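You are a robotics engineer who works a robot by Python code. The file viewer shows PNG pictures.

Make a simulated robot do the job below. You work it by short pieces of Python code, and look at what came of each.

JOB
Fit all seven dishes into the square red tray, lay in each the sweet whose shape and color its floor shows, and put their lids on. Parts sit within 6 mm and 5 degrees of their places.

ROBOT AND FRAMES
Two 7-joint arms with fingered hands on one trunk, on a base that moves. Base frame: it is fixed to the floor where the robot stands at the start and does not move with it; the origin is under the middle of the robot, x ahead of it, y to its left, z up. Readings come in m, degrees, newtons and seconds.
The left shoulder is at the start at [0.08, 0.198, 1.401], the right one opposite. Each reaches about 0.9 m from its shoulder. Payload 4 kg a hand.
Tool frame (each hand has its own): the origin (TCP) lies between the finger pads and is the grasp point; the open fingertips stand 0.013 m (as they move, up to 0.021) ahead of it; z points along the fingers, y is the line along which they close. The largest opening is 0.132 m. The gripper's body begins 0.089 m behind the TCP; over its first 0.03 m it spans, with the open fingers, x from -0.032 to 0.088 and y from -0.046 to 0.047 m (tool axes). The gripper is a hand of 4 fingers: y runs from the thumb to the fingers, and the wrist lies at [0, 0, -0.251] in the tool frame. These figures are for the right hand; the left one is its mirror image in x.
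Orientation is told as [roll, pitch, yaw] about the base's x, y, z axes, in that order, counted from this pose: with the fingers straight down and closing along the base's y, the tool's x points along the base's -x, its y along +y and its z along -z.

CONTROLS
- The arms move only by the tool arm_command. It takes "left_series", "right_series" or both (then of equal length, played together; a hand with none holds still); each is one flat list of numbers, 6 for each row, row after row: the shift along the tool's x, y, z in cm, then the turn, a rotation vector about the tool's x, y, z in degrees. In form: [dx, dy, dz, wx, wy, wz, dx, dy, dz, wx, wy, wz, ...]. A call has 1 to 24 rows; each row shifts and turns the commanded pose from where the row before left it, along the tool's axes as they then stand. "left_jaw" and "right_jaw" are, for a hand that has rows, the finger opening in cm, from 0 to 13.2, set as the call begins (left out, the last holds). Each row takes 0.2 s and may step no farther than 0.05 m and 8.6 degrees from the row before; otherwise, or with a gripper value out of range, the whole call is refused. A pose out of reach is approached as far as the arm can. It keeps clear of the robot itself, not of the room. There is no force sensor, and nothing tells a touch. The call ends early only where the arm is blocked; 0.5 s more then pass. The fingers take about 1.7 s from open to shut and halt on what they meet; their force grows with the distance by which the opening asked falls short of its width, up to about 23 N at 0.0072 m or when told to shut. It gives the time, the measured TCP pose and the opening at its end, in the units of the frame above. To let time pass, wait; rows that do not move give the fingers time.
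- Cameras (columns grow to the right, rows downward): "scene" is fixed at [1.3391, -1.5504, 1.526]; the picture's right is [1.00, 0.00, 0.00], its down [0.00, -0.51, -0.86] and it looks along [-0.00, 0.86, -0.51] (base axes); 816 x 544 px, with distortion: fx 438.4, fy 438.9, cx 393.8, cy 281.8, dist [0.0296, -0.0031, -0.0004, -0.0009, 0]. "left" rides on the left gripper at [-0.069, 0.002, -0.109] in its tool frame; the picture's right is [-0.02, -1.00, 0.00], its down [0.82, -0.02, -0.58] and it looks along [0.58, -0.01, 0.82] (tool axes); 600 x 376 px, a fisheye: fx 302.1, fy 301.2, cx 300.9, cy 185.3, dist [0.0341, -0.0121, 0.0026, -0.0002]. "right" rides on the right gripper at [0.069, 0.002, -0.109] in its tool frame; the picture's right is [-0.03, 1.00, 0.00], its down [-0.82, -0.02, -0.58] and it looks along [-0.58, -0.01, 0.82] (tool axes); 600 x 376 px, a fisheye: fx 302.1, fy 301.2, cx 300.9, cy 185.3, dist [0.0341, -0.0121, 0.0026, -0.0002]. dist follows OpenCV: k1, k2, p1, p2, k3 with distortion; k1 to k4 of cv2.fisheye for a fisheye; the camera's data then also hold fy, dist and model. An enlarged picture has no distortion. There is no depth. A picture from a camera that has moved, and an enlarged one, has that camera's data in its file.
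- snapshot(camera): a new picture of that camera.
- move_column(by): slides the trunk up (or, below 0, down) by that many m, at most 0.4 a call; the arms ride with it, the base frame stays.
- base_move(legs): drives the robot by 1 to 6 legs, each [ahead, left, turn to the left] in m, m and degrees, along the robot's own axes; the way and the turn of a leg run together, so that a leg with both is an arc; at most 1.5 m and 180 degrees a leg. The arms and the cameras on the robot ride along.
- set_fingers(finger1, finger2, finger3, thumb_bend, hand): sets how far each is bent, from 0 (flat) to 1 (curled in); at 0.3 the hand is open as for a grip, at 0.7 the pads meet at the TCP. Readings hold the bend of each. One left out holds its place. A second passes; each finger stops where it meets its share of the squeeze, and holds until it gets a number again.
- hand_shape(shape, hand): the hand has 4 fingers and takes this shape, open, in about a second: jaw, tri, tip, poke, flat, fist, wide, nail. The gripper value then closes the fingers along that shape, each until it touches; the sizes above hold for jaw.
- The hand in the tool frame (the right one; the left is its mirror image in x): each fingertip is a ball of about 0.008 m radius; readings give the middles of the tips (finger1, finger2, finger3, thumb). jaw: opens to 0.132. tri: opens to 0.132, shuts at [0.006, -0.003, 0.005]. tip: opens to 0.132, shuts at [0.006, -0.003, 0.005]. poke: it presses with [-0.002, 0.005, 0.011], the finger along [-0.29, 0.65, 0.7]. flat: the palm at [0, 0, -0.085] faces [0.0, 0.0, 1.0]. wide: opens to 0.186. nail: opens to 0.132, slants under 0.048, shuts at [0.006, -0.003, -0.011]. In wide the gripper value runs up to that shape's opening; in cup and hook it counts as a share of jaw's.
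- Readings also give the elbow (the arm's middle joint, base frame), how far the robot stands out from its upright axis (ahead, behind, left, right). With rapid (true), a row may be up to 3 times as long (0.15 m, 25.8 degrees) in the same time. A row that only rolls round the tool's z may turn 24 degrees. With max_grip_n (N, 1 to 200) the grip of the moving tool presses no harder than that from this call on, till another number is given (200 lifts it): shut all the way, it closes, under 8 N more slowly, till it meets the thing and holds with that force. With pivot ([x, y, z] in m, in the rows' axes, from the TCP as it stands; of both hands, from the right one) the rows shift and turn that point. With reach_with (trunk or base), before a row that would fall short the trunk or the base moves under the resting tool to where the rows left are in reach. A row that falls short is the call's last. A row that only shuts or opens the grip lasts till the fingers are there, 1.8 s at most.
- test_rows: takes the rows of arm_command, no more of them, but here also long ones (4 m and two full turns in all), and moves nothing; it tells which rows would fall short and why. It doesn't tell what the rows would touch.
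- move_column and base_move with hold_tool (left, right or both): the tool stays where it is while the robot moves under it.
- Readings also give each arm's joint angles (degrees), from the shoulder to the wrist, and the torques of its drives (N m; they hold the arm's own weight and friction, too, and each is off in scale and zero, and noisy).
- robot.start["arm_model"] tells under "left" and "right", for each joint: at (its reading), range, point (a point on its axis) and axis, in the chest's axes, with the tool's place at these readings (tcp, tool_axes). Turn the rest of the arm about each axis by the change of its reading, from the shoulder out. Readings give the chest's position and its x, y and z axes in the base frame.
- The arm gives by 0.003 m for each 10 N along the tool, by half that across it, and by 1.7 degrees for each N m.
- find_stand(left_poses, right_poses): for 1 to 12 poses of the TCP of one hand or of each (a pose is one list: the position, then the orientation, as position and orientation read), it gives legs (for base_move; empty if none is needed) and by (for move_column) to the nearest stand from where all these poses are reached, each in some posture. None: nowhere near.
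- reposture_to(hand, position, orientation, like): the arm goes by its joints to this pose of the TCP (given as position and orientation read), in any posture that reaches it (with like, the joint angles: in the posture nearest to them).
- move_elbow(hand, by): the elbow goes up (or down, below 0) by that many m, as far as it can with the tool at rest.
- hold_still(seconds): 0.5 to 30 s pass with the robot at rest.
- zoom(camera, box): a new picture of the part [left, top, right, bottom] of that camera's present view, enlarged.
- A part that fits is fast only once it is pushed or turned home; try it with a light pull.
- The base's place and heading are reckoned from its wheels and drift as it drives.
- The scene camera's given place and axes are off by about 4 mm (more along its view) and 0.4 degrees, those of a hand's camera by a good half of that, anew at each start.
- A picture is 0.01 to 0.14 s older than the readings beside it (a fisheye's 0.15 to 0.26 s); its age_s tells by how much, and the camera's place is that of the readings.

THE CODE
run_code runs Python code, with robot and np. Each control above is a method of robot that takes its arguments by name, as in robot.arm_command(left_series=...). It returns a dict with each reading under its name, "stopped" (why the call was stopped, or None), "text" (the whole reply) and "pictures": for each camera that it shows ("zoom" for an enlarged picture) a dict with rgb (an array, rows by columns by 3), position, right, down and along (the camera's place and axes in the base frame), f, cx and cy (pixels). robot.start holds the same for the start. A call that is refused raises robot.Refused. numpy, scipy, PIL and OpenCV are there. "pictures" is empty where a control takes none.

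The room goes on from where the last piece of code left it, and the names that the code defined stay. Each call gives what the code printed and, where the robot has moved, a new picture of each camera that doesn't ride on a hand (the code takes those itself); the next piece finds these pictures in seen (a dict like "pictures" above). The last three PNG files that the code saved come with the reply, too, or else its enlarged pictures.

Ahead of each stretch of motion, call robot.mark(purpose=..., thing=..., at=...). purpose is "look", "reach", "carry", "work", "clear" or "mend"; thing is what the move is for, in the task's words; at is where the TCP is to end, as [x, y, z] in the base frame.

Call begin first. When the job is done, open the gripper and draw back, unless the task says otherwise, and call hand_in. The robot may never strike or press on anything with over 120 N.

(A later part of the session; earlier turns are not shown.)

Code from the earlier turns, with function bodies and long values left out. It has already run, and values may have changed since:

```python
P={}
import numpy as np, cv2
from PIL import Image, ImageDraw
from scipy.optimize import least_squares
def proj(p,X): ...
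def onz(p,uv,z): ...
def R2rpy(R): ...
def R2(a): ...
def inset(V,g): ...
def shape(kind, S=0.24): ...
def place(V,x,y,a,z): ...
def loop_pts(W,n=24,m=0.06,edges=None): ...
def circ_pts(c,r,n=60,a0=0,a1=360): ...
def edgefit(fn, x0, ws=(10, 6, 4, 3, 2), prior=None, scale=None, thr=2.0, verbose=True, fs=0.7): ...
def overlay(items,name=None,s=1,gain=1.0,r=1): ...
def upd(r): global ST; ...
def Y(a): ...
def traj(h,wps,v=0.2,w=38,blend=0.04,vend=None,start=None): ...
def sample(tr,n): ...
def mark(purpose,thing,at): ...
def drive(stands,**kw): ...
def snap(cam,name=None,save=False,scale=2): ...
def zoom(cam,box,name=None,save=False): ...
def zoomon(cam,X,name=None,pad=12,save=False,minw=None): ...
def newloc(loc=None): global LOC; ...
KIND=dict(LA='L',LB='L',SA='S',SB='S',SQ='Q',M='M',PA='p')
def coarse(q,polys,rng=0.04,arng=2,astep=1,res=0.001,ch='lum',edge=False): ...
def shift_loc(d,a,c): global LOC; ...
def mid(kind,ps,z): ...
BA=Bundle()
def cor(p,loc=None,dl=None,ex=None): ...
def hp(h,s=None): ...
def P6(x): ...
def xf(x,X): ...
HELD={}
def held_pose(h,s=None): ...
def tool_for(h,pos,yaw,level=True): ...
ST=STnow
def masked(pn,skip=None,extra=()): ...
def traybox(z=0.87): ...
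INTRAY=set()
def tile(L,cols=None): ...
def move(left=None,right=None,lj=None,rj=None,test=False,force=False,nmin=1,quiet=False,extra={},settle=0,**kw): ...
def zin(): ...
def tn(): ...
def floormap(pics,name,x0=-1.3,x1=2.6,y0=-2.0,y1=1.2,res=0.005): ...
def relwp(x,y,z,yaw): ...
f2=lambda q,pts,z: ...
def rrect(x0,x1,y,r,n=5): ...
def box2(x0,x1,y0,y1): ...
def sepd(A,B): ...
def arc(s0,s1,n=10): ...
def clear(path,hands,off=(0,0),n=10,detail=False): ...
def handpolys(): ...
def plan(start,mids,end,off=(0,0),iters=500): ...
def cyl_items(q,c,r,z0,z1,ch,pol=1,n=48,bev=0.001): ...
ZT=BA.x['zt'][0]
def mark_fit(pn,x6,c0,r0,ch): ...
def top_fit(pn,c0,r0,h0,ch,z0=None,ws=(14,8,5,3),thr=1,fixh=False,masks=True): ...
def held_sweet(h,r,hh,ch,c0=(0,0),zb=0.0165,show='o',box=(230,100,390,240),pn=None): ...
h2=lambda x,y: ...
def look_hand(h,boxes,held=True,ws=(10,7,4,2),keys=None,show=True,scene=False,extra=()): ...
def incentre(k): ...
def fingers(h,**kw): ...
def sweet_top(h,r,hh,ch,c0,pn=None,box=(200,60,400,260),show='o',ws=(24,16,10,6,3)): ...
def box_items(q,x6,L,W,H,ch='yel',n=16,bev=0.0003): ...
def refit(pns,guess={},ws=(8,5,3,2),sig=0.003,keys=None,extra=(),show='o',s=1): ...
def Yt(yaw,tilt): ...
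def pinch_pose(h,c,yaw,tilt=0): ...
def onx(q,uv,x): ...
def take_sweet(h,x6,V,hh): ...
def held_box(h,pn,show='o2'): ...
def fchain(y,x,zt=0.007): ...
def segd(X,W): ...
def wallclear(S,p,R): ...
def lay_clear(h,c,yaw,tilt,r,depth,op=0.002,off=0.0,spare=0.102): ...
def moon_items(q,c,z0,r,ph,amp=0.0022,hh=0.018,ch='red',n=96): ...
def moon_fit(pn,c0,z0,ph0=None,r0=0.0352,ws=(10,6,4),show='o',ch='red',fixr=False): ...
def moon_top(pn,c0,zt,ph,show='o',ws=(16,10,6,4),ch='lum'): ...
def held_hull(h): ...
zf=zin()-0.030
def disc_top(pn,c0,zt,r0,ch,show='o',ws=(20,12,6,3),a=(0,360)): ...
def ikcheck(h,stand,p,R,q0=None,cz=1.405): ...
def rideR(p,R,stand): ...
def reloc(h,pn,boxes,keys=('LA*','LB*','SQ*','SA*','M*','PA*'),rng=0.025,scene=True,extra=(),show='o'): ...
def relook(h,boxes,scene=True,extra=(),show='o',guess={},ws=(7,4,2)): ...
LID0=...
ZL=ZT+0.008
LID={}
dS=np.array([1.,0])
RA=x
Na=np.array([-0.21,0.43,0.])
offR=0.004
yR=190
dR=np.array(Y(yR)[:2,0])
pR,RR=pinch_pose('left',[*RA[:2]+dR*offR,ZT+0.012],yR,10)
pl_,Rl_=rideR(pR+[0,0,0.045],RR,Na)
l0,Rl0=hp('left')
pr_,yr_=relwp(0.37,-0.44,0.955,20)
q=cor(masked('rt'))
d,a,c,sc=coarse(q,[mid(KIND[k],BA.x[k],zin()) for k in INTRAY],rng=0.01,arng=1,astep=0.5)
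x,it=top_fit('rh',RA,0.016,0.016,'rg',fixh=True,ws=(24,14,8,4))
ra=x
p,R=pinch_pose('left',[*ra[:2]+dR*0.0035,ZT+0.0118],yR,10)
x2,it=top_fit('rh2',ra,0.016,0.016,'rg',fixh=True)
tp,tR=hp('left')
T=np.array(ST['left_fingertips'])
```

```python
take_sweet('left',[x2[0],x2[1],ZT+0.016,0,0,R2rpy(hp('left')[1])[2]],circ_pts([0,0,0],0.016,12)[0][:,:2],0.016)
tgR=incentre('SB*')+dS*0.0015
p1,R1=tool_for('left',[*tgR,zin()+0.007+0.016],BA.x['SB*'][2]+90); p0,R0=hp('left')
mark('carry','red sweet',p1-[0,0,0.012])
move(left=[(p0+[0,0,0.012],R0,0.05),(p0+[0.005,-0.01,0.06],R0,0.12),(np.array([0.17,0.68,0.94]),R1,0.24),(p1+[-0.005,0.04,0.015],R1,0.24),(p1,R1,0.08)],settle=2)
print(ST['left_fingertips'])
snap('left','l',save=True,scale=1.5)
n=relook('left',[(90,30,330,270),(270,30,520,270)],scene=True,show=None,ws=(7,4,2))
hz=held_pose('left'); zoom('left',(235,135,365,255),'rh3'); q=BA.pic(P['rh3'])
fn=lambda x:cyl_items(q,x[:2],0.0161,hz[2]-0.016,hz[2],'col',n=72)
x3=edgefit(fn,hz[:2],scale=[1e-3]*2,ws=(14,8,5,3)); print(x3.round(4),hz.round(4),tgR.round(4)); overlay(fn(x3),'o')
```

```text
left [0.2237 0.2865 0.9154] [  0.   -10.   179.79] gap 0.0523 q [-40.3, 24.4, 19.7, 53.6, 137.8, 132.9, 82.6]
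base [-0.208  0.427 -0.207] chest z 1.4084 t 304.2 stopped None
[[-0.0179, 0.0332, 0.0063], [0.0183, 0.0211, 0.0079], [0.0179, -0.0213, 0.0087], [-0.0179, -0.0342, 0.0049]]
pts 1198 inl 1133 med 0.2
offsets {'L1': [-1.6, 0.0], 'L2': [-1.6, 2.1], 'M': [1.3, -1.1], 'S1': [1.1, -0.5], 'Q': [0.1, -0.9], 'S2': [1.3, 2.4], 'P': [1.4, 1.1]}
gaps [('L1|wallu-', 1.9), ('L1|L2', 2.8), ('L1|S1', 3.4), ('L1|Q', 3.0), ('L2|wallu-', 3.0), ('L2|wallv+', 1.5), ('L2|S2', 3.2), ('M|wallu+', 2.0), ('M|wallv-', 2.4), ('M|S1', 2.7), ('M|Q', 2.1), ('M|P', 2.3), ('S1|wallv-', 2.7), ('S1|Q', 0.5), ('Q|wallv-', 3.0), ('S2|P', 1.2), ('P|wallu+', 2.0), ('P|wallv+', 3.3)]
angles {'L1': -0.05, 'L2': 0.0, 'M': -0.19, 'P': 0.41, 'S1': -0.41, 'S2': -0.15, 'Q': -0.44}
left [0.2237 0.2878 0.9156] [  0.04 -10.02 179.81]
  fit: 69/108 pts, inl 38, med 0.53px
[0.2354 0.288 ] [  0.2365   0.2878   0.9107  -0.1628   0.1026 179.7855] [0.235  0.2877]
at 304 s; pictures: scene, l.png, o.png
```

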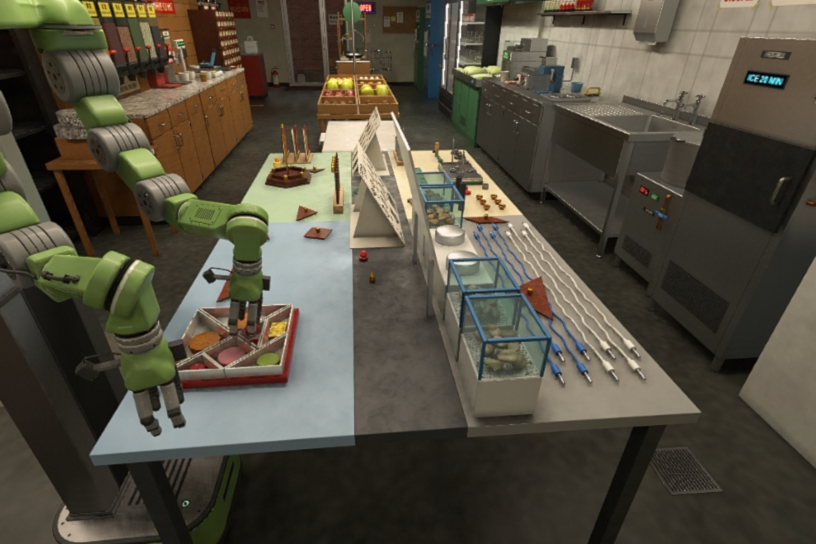

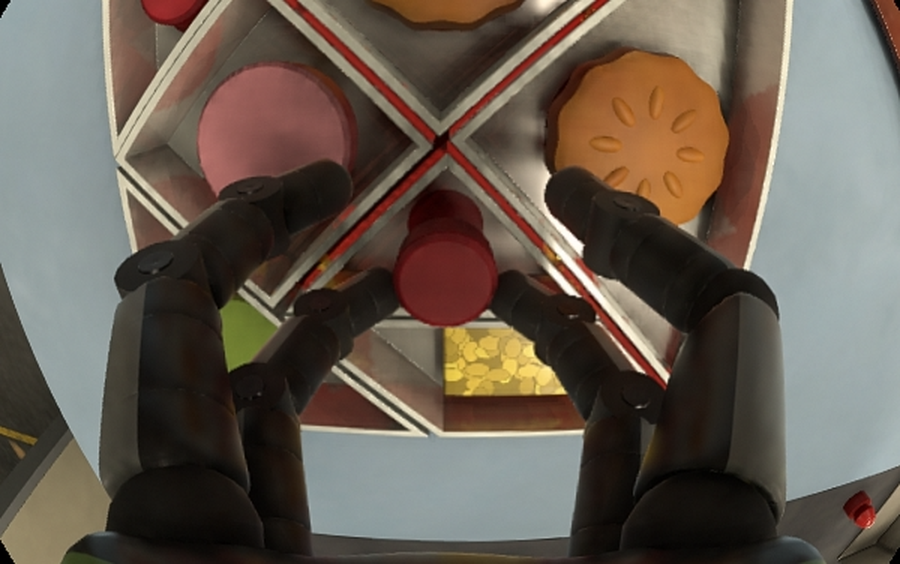

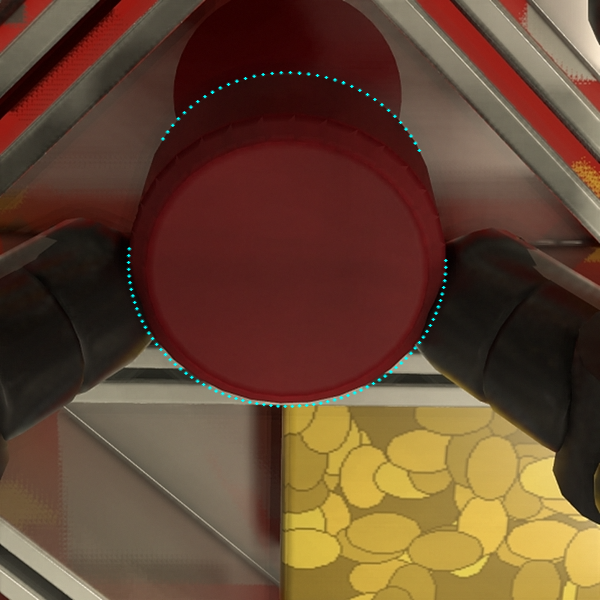

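```python
p0,R0=hp('left'); base=p0+np.r_[incentre('SB*')+dS*0.0017-x3,0]
for dz in (0.005,0.007,0.009,0.011):
    print(dz,[round(1e3*wallclear(fchain(y,0.018,z)+fchain(-y,0.018,z),base-[0,0,dz],R0),1) for y,z in ((0.0212,0.0083),(0.025,0.006),(0.027,0.0055))],round(1e3*wallclear(fchain(0.034,-0.018)+fchain(-0.034,-0.018),base-[0,0,dz],R0),1))
move(left=[(base-[0,0,0.008],R0,0.025)])
mark('clear','red sweet',base+[0,0,0.04])
fingers('left',finger2=0.592,finger3=0.592); HELD.pop('left')
zoom('left',(225,85,375,235),'rh4',save=True)
```

```text
0.005 [4.7, 4.5, 4.1] 11.8
0.007 [3.6, 3.0, 2.5] 10.3
0.009 [2.8, 1.7, 1.0] 9.0
0.011 [2.0, 0.7, -0.2] 7.8
left [0.2236 0.2883 0.9076] [  0.  -10.  179.8] gap 0.0523 q [-40.4, 24.8, 18.4, 53.3, 139.0, 130.9, 83.8]
base [-0.208  0.428 -0.203] chest z 1.4083 t 305.2 stopped None
left bend [0.54, 0.59, 0.59, 0.54] tips [[-0.0179, 0.0332, 0.0063], [0.0185, 0.0259, 0.0063], [0.0179, -0.0259, 0.0057], [-0.0179, -0.0342, 0.0049]] gap 0.0523 None
at 306 s; pictures: scene, rh4.png
```

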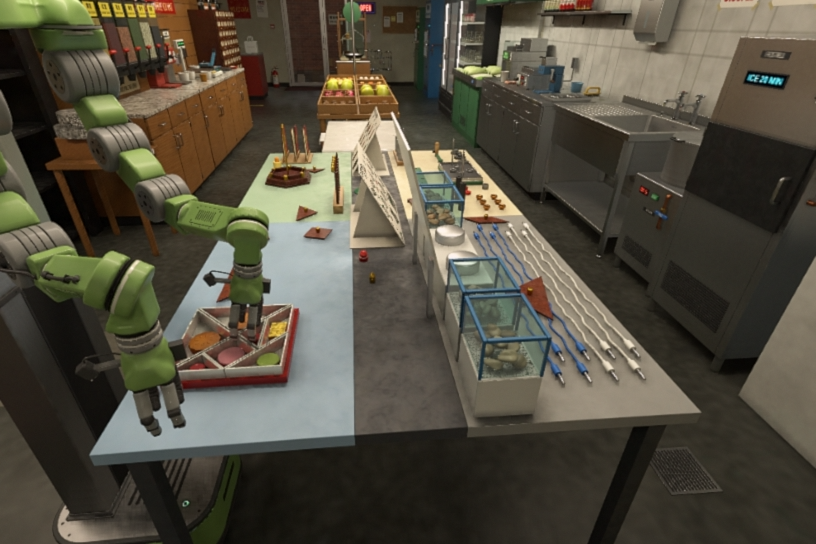

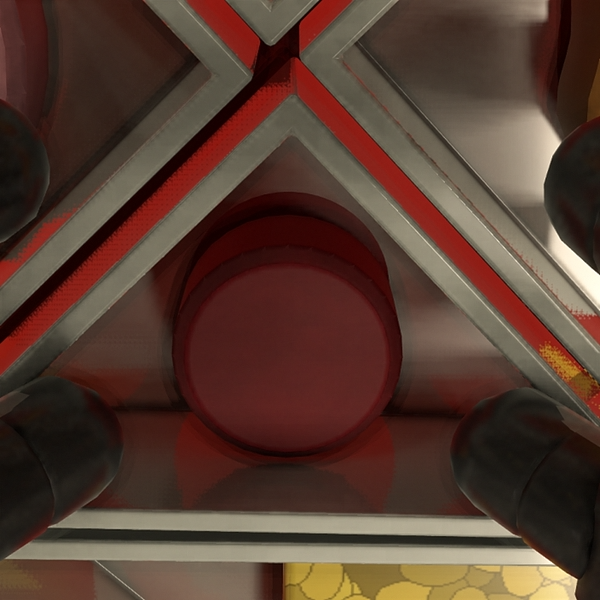

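```python
n=relook('left',[(90,30,330,270),(270,30,520,270)],scene=True,show=None,ws=(5,3,2))
q=BA.pic(P['rh4']); fn=lambda x:cyl_items(q,x[:2],0.0161,zf,zf+0.016,'lum',pol=0,n=72)
c0=onz(q,[(286,356)],zf+0.016)[0]; print('top centre',c0.round(4),incentre('SB*').round(4))
x=edgefit(fn,c0[:2],scale=[1e-3]*2,ws=(6,4,3),thr=0.5); print(x.round(4))
print('mark edge',onz(q,[(285,192),(285,214)],zf).round(4))
overlay(fn(x)+[(q,circ_pts([*incentre('SB*'),zf],0.0155,40)[0])],'o',s=1.5,gain=1.6)
```

```text
pts 1178 inl 1120 med 0.2
offsets {'L1': [-1.6, 0.1], 'L2': [-1.6, 2.1], 'M': [1.3, -1.1], 'S1': [1.1, -0.5], 'Q': [0.1, -0.9], 'S2': [1.3, 2.5], 'P': [1.4, 1.0]}
gaps [('L1|wallu-', 2.0), ('L1|L2', 2.9), ('L1|S1', 3.4), ('L1|Q', 2.9), ('L2|wallu-', 3.0), ('L2|wallv+', 1.4), ('L2|S2', 3.2), ('M|wallu+', 2.0), ('M|wallv-', 2.3), ('M|S1', 2.7), ('M|Q', 2.1), ('M|P', 2.3), ('S1|wallv-', 2.7), ('S1|Q', 0.5), ('Q|wallv-', 3.0), ('S2|P', 1.2), ('P|wallu+', 2.0), ('P|wallv+', 3.4)]
angles {'L1': -0.01, 'L2': -0.01, 'M': -0.23, 'P': 0.41, 'S1': -0.39, 'S2': -0.11, 'Q': -0.46}
left [0.2234 0.2879 0.908 ] [  0.07  -9.95 179.84]
top centre [0.2376 0.2877 0.8779] [0.2335 0.2878]
  fit: 102/108 pts, inl 69, med 0.55px
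[0.2378 0.2877]
mark edge [[0.2187 0.287  0.8619]
 [0.222  0.2871 0.8619]]
at 306 s; pictures: o.png
```

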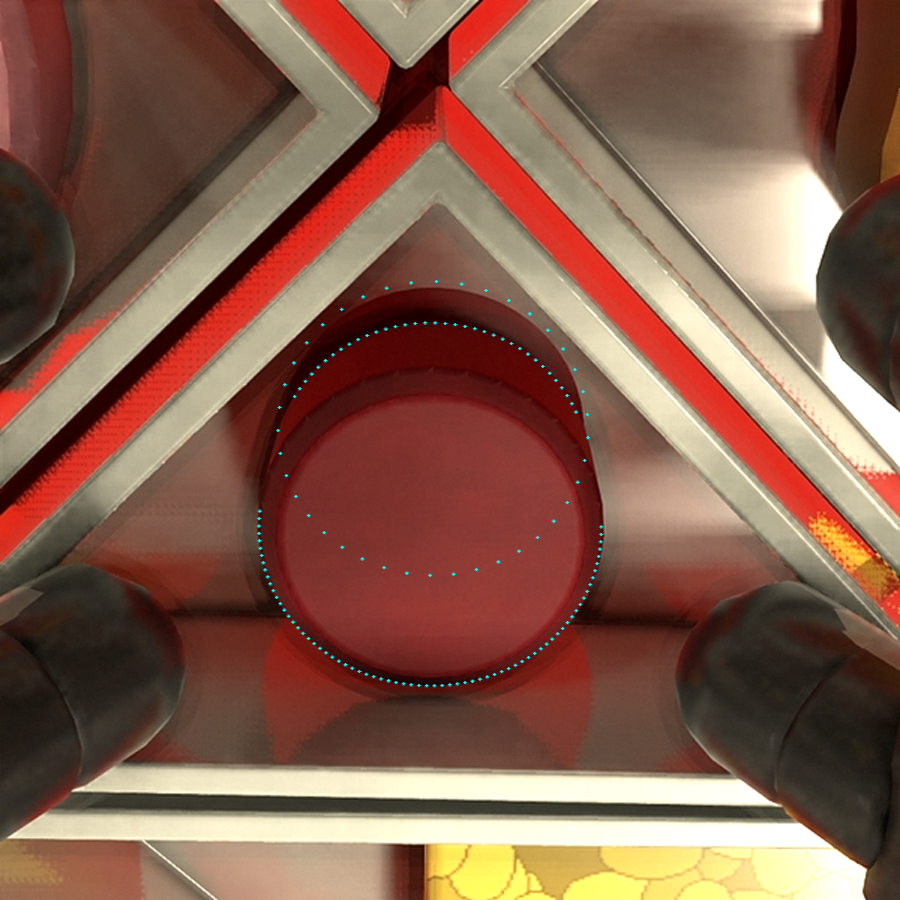

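```python
def lid_items(q,kind,x6,ins,tp,ch='rg',n=24,m=0.08):
    V=inset(shape(kind),ins); p,R=P6(x6); o=R.T@(q['position']-p); out=[]
    for i in range(len(V)):
        t=V[(i+1)%len(V)]-V[i]; face=(o[:2]-V[i])@np.array([t[1],-t[0]])>0
        X,T=loop_pts(xf(x6,place(V,0,0,0,-tp if face else 0)),n,m,edges=[i]); out.append((q,X,T,ch,1))
    return out
qa=BA.pic(P['sAl']); qb=cor(P['sAs']); s=1.5
Cs=np.array([(107,610),(369,286),(811,540)])/s
print(onz(qa,Cs,ZL).round(4)); print(onz(qa,np.array([(371,269),(810,525)])/s,ZL-0.003).round(4))
Image.fromarray(cv2.resize(P['sAs']['rgb'][170:380,270:560],None,fx=5,fy=5,interpolation=cv2.INTER_CUBIC)).save('o.png')
Image.fromarray(cv2.resize(P['lid_lA']['rgb'][190:480,50:400],None,fx=4,fy=4,interpolation=cv2.INTER_CUBIC)).save('o2.png')
```

```text
[[0.1781 0.8891 0.859 ]
 [0.1074 0.9237 0.859 ]
 [0.1412 0.9949 0.859 ]]
[[0.1068 0.9233 0.856 ]
 [0.1412 0.9949 0.856 ]]
at 306 s; pictures: o.png, o2.png
```

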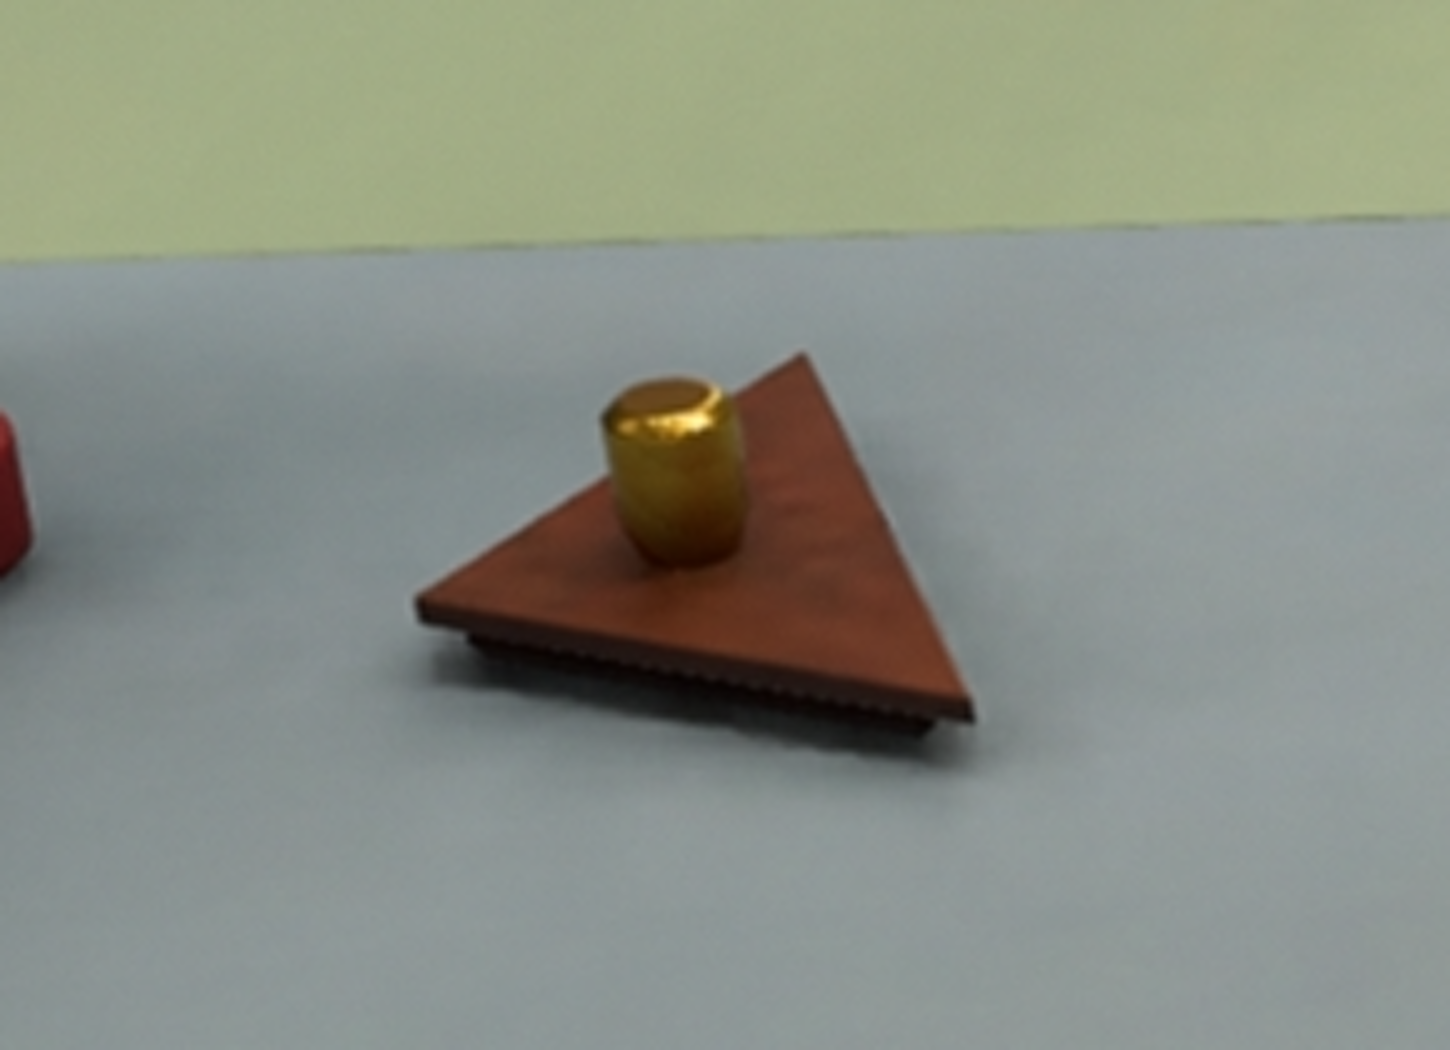

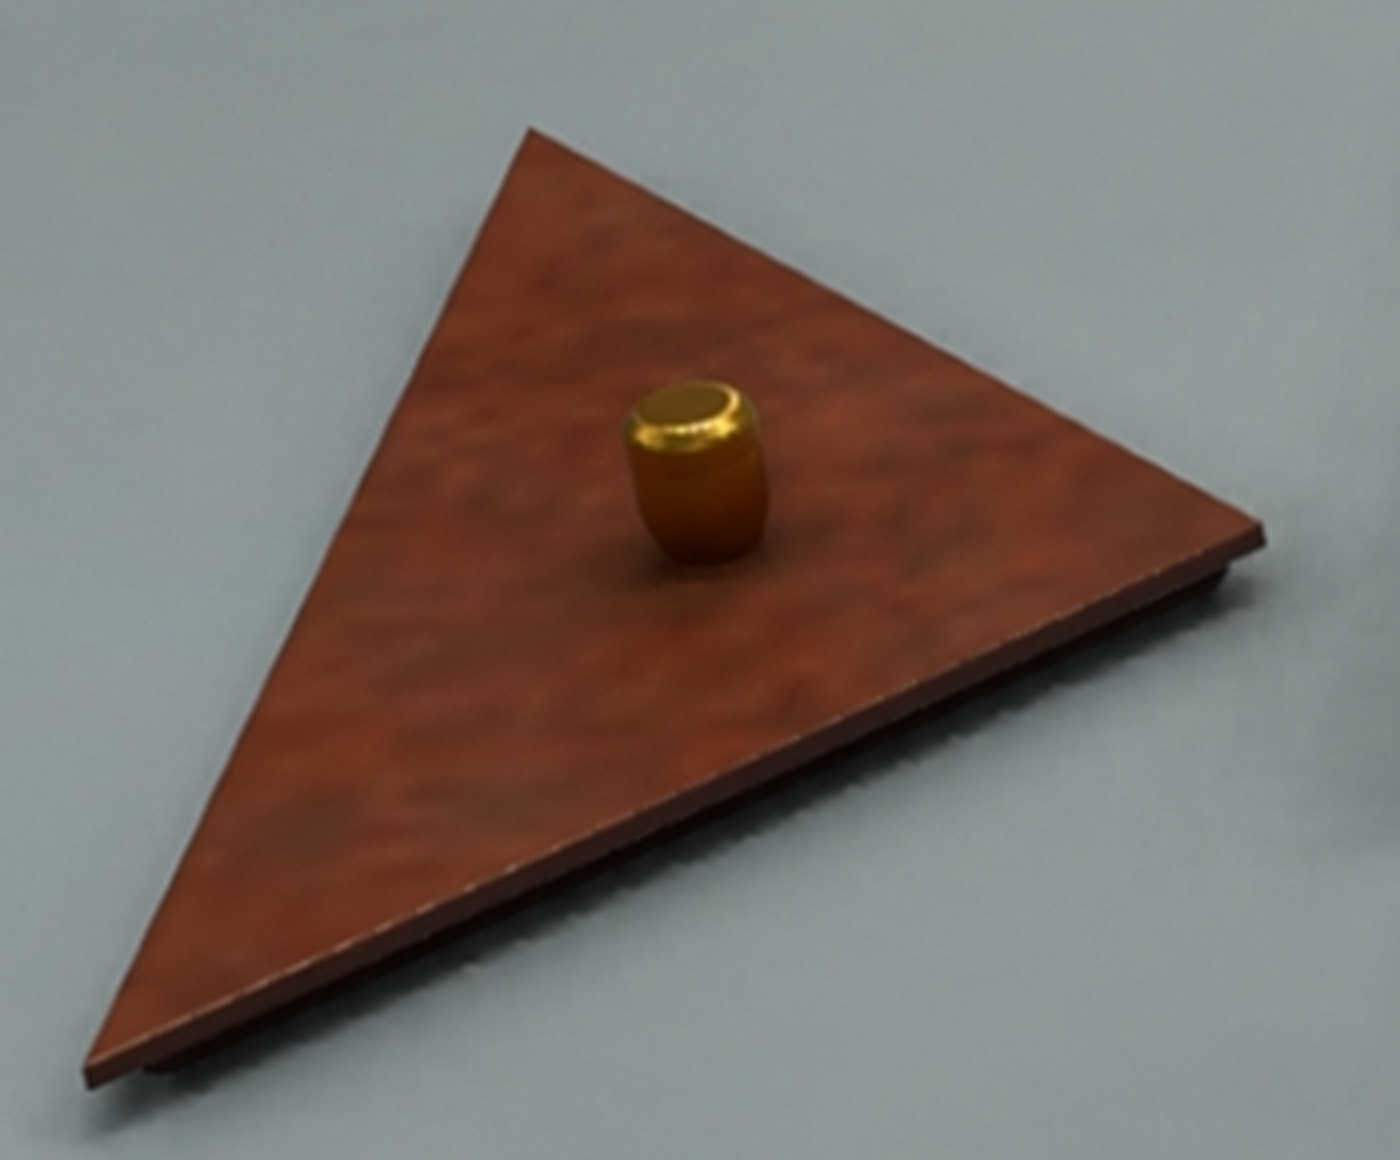

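```python
qc=cor(P['lid_lA'])
fb=lambda p:(np.array(p)+0.5)/5-0.5+[270,170]; fc=lambda p:(np.array(p)+0.5)/4-0.5+[50,190]; fa=lambda p:(np.array(p)+0.5)/1.5-0.5
def cornerz(kind,ps,ins,i,z): return place(inset(shape(kind),ins),*ps,z)[i]
print(place(shape('S'),*LID['sA'],0).round(3),place(shape('L'),*LID['lA'],0).round(3))
def res(x):
    sA=x[:3]; lA=x[3:6]; ins,tp,zl,kh,ks,kl,pin=x[6:13]; dl=np.r_[x[13:15],0]; r=[]
    def add(q,X,uv,w=1): r.extend((proj(q,X)[0]-uv)*w)
    kS=np.r_[R2(sA[2])@[0,ks]+sA[:2],zl+kh]; kL=np.r_[R2(lA[2])@[0,kl]+lA[:2],zl+kh]
    for i,z,uv in ((2,zl,(415,597)),(2,zl-tp,(418,621)),(0,zl,(972,699)),(0,zl-tp,(975,722)),(1,zl,(803,351))): add(qb,cornerz('S',sA,ins,i,z),fb(uv))
    add(qb,kS,fb((668,397)))
    for i,z,uv in ((0,zl,(530,127)),(2,zl,(1262,521)),(2,zl-tp,(1267,544)),(1,zl,(85,1064)),(1,zl-tp,(88,1089))): add(qc,cornerz('L',lA,ins,i,z),fc(uv))
    add(qc,kL,fc((683,403)))
    for i,z,uv in ((0,zl,(107,610)),(2,zl,(369,286)),(2,zl-tp,(371,269)),(1,zl,(811,540)),(1,zl-tp,(810,525))): add(qa,cornerz('S',sA,ins,i,z)+dl,fa(uv),0.5)
    add(qa,kS+dl,fa((391,566)),0.5)
    add(qb,cornerz('S',sA,pin,2,ZT),fb((478,655))); add(qb,cornerz('S',sA,pin,0,ZT),fb((925,738))); add(qc,cornerz('L',lA,pin,2,ZT),fc((1220,588))); add(qc,cornerz('L',lA,pin,1,ZT),fc((165,1073)))
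    return np.r_[r,dl[:2]/0.002]
o=least_squares(res,np.r_[LID['sA'],LID['lA'],0.001,0.003,ZL,0.018,0.003,0.005,0.005,0,0],x_scale=[1e-3,1e-3,1]*2+[1e-3]*9)
print(o.x.round(4),np.abs(o.fun).max().round(2),np.sqrt(np.mean(o.fun**2)).round(2)); print('top above table',o.x[8]-ZT)
d=np.linalg.norm(qa['position']-[*o.x[:2],ZL+0.014]); print('knob dia',(452-335)/1.5/qa['f']*d)
```

```text
[[0.181 0.885 0.   ]
 [0.142 0.998 0.   ]
 [0.105 0.922 0.   ]] [[0.095 0.72  0.   ]
 [0.094 0.48  0.   ]
 [0.215 0.599 0.   ]]
[  0.1424   0.9349 109.2696   0.1341   0.5994 -90.0787   0.0017   0.0032   0.8598   0.0202   0.0048   0.0093   0.0063  -0.0007   0.0011] 1.02 0.35
top above table 0.008862456655138407
knob dia 0.01822144145573532
at 306 s; pictures: none, as the robot has not moved
```

```python
LID['sA']=o.x[:3].copy(); LID['lA']=o.x[3:6].copy(); ZL=ZT+0.0087; LINS=0.0017; LTP=0.0031; KH=0.020
LK={k:v[0] for k,v in LID0.items()}
def KN(kind):
    V=shape(kind)
    if len(V)!=3: return np.zeros(3)
    L=np.array([np.linalg.norm(V[(i+1)%3]-V[(i+2)%3]) for i in range(3)]); return np.r_[L@V/L.sum(),0]
PAm={'right':np.array([0.018,0,0.005]),'left':np.array([-0.018,0,0.005])}
def knob_pose(h,kind,ps,yaw,ztop_=None,up=0.0115):
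    c=np.r_[R2(ps[2])@KN(kind)[:2]+ps[:2],(ZL if ztop_ is None else ztop_)+up]; R=Y(yaw); return c-R@PAm[h],R
def lid_model(q,kind,x6,ch='rg',pol=1,knob=True):
    its=[(a,X,T,ch,pol) for a,X,T,_,_ in lid_items(q,kind,x6,LINS,LTP,n=30)]
    if knob:
        X,T=circ_pts(KN(kind)+[0,0,KH],0.006,24); its.append((q,xf(x6,X),T@P6(x6)[1].T,'col',0))
    return its
def lid_on_table(k,pns,ws=(24,14,8,4,3),show='o',knob=False):
    qs=[BA.pic(P[pn]) for pn in pns]; kind=LK[k]
    fn=lambda x:[it for q in qs for it in lid_model(q,kind,[x[0],x[1],x[3],0,0,x[2]],knob=knob)]
    x=edgefit(fn,np.r_[LID[k],ZL],scale=[1e-3,1e-3,1,1e-3],ws=ws,thr=1,prior=lambda x:[(x[3]-ZL)/0.0003]); print(k,x.round(4),'was',LID[k].round(4))
    if show: overlay([it for q in qs for it in lid_model(q,kind,[x[0],x[1],x[3],0,0,x[2]])],show,s=1.5)
    return x
pl,Rl=knob_pose('left','S',LID['sA'],LID['sA'][2]+180); pr,Rr=knob_pose('right','L',LID['lA'],LID['lA'][2]+180)
l0,Rl0=hp('left'); r0,Rr0=hp('right')
mark('reach','lids',pr)
wl=[(l0+[0,0,0.02],Rl0,0.07),(np.array([0.24,0.45,0.955]),Yt(205,-5),0.22),(np.array([0.22,0.75,0.95]),250,0.22),(pl+[0.005,-0.02,0.05],Rl,0.22),(pl+[0,0,0.035],Rl,0.08)]
wr=[(r0+[0.001,0.002,0],Rr0,0.0022/0.4),(np.array([0.21,0.2,0.955]),45,0.22),(pr+[0.01,-0.04,0.055],Rr,0.22),(pr+[0,0,0.035],Rr,0.1)]
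def hand_dist(wl,wr,n=16,**kw):
    tl=sample(traj('left',wl,**kw),n); tr=sample(traj('right',wr,**kw),n)
    print([round(float(min(np.linalg.norm((a[0]-s*a[1][:,2])-(c[0]-s2*c[1][:,2])) for s in(0,.12,.25) for s2 in (0,.12,.25))),2) for a,c in zip(tl,tr)])
hand_dist(wl,wr)
move(left=wl,right=wr,lj=4.0,rj=4.0,settle=2,extra=dict(max_grip_n=200))
snap('left','l',save=True,scale=1.5); snap('right','r',save=True,scale=1.5)
```

```text
[0.31, 0.3, 0.32, 0.33, 0.34, 0.34, 0.34, 0.34, 0.35, 0.35, 0.35, 0.35, 0.34, 0.33, 0.33, 0.33, 0.33]
left [0.13   0.9518 0.9148] [ -0.2    0.1  -70.43] gap 0.0402 q [51.2, 2.1, 24.4, 81.4, 127.4, 138.1, 95.7]
right [0.1426 0.6185 0.9119] [ 0.2   0.4  90.17] gap 0.0405 q [-54.9, 4.0, 45.7, 47.7, 138.8, 120.4, 13.8]
base [-0.208  0.429 -0.13 ] chest z 1.4099 t 311.4 stopped None
at 311 s; pictures: scene, l.png, r.png
```

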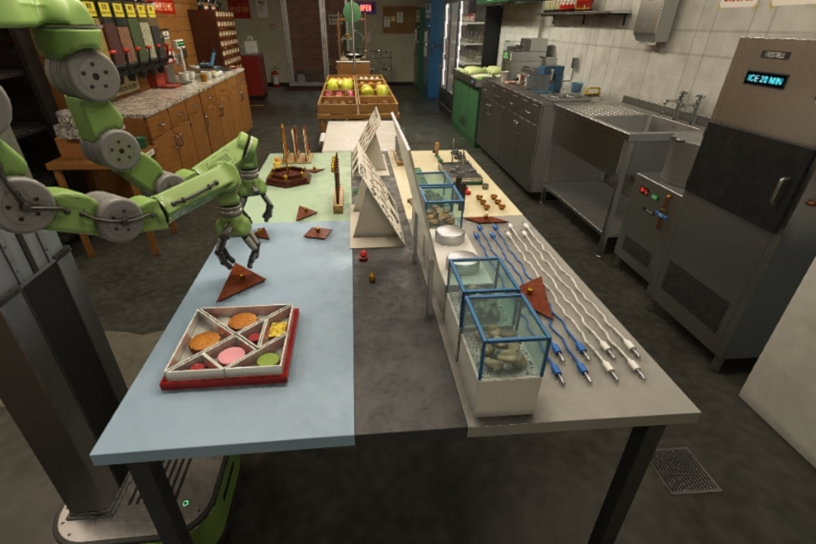

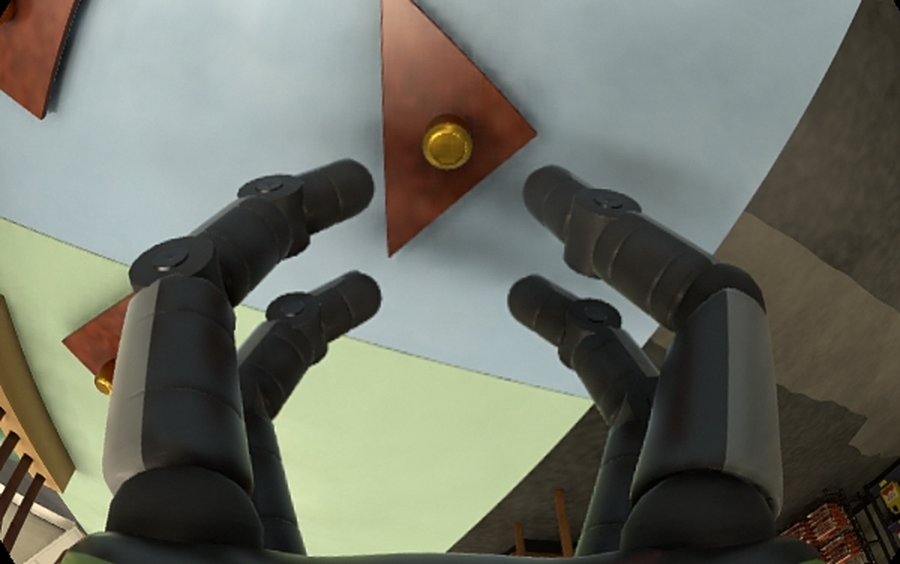

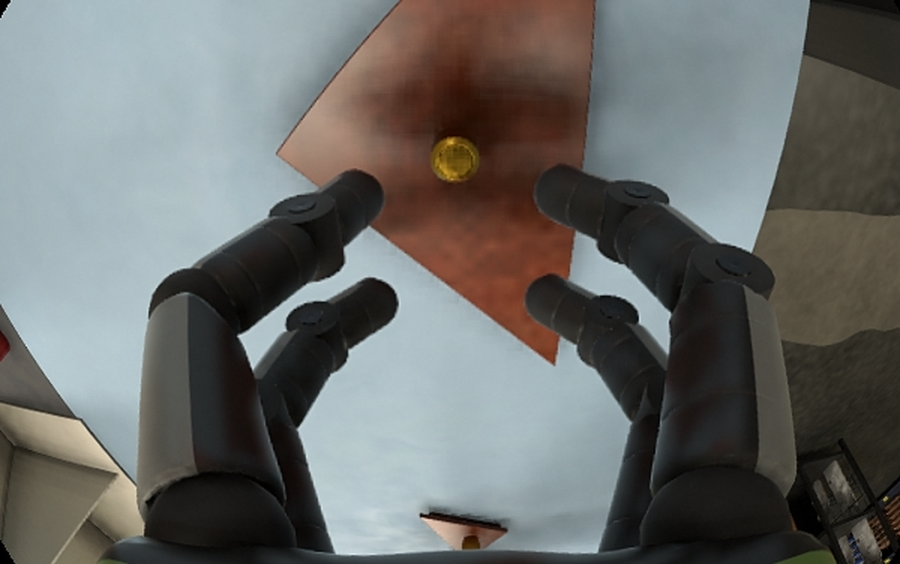

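```python
def lid_on_table(k,pns,ws=(24,14,8,4,3),show=None,knob=False,sz=0.0015):
    qs=[BA.pic(P[pn]) for pn in pns]; kind=LK[k]
    fn=lambda x:[it for q in qs for it in lid_model(q,kind,[x[0],x[1],x[3],0,0,x[2]],knob=knob)]
    x=edgefit(fn,np.r_[LID[k],ZL],scale=[1e-3,1e-3,1,1e-3],ws=ws,thr=1,prior=lambda x:[(x[3]-ZL)/sz]); print(k,x.round(4),'was',LID[k].round(4))
    its=[it for q in qs for it in lid_model(q,kind,[x[0],x[1],x[3],0,0,x[2]])]
    if show: overlay(its,show,s=1.5)
    return x,its
zoom('left',(215,0,395,180),'ll'); zoom('right',(165,0,425,260),'lr'); zoom('right',(262,300,362,372),'plug')
xl,i1=lid_on_table('sA',['ll']); xr,i2=lid_on_table('lA',['lr'])
L=overlay(i1+i2,None,s=1.4); Image.fromarray(tile(L+[cv2.resize(P['plug']['rgb'],None,fx=1.4,fy=1.4)])).save('o.png')
```

```text
fit: 87/90 pts, inl 87, med 0.06px
sA [  0.1409   0.9344 109.314    0.8617] was [  0.1424   0.9349 109.2696]
  fit: 49/90 pts, inl 49, med 0.04px
lA [  0.1325   0.5993 -89.8247   0.862 ] was [  0.1341   0.5994 -90.0787]
at 311 s; pictures: o.png
```

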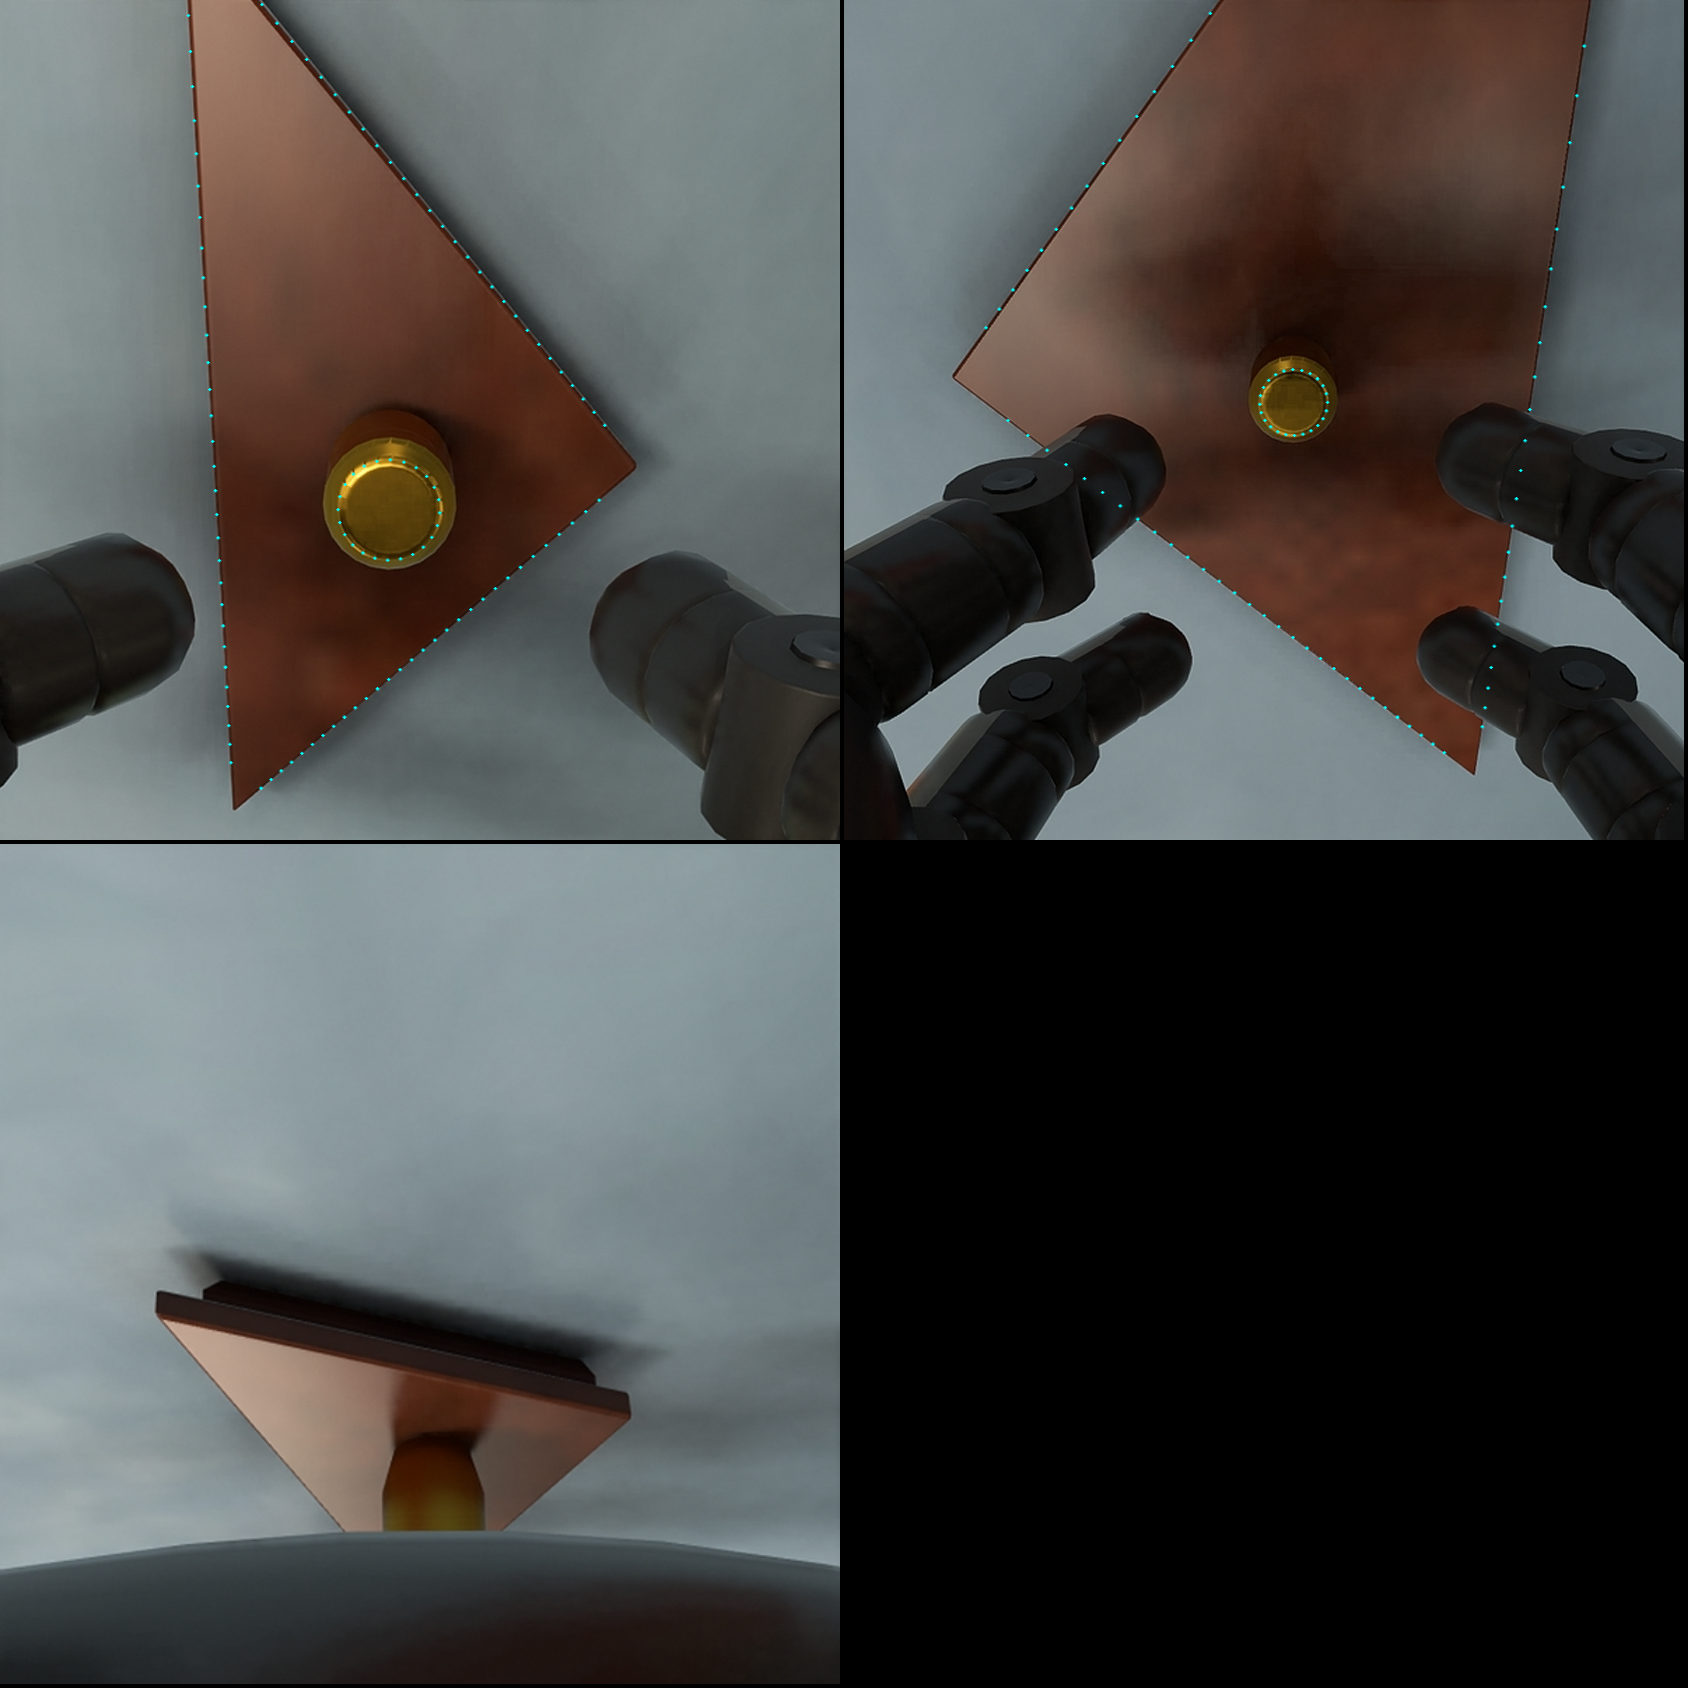

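```python
qp=BA.pic(P['plug']); fp=lambda p:(np.array(p)-[0,844]+0.5)/1.4-0.5
def res2(y):
    x=y[:15]; sA=x[:3]; ins,tp,zl=x[6:9]; pin=x[12]; dl=y[15:18]; pin1,zc,dzl=y[18:21]; r=list(res(x))
    for ii,i,z,uv in ((ins,0,zl-tp,(157,1291)),(ins,0,zl,(157,1316)),(ins,2,zl-tp,(628,1392)),(ins,2,zl,(631,1416)),(pin1,0,zc,(203,1290)),(pin,0,ZT,(221,1281)),(pin1,2,zc,(595,1376)),(pin,2,ZT,(580,1360))):
        r.extend((proj(qp,cornerz('S',sA,ii,i,z)+dl)[0]-fp(uv))*0.7)
    return np.r_[r,dl/0.002,dzl]
o2=least_squares(res2,np.r_[o.x,0,0,0,0.005,ZT+0.002,0],x_scale=[1e-3,1e-3,1]*2+[1e-3]*15)
print(o2.x.round(4),np.abs(o2.fun).max().round(2),np.sqrt(np.mean(o2.fun**2)).round(2)); print('ins,tp',o2.x[6:8],'top above table',o2.x[8]-ZT,'plug inset',o2.x[18],o2.x[12],'chamfer h',o2.x[19]-ZT, ZT)
```

```text
[  0.1424   0.9345 109.3438   0.1343   0.599  -90.1055   0.0017   0.0034   0.8601   0.0201   0.0048   0.0093   0.0066  -0.001    0.0015  -0.0025
   0.0001   0.001    0.0052   0.8535   0.    ] 1.25 0.45
ins,tp [0.0017 0.0034] top above table 0.009164524399910778 plug inset 0.005224826906421553 0.006555141878679272 chamfer h 0.002553508992399034 0.8509536708626705
at 311 s; pictures: none, as the robot has not moved
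```

```python
LTP=0.0036; ZL=ZT+0.0094; LINS=0.0016
xl,i1=lid_on_table('sA',['ll'],sz=0.0005); xr,i2=lid_on_table('lA',['lr'],sz=0.0005)
pl,Rl=knob_pose('left','S',xl,xl[2]+180,xl[3]); pr,Rr=knob_pose('right','L',xr,xr[2]+180,xr[3])
move(left=[(pl+[0,0,0.02],Rl,0.05),(pl,Rl,0.04)],right=[(pr+[0,0,0.02],Rr,0.05),(pr,Rr,0.04)])
r=upd(robot.arm_command(left_series=[0.]*6,right_series=[0.]*6,left_jaw=0.8,right_jaw=0.8)); print(r['stopped'],ST['time_s'])
for h in('left','right'): print(h,ST[h+'_fingertips'],ST[h+'_finger_gap'])
snap('left','l',save=True,scale=1.5); snap('right','r',save=True,scale=1.5)
```

```text
fit: 87/90 pts, inl 87, med 0.06px
sA [  0.1408   0.9347 109.3148   0.8609] was [  0.1424   0.9349 109.2696]
  fit: 49/90 pts, inl 49, med 0.04px
lA [  0.1325   0.5994 -89.8268   0.8617] was [  0.1341   0.5994 -90.0787]
left [0.1314 0.9501 0.8783] [ -0.1   -0.1  -70.53] gap 0.0402 q [51.0, 3.9, 18.6, 79.8, 134.0, 128.3, 102.6]
right [0.1407 0.6166 0.8759] [ 0.1  -0.1  90.07] gap 0.0405 q [-54.7, 5.8, 39.8, 47.0, 143.1, 113.1, 17.7]
base [-0.208  0.429 -0.13 ] chest z 1.4099 t 313.0 stopped None
None 314.5
left [[-0.0189, 0.0125, 0.0056], [0.018, 0.0061, 0.0028], [0.0185, -0.0053, 0.0035], [-0.0182, -0.0137, 0.0048]] 0.0103
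right [[0.0179, 0.0131, 0.0041], [-0.0183, 0.0047, 0.0007], [-0.0172, -0.0053, 0.0013], [0.0178, -0.0134, 0.003]] 0.0127
at 315 s; pictures: scene, l.png, r.png
```

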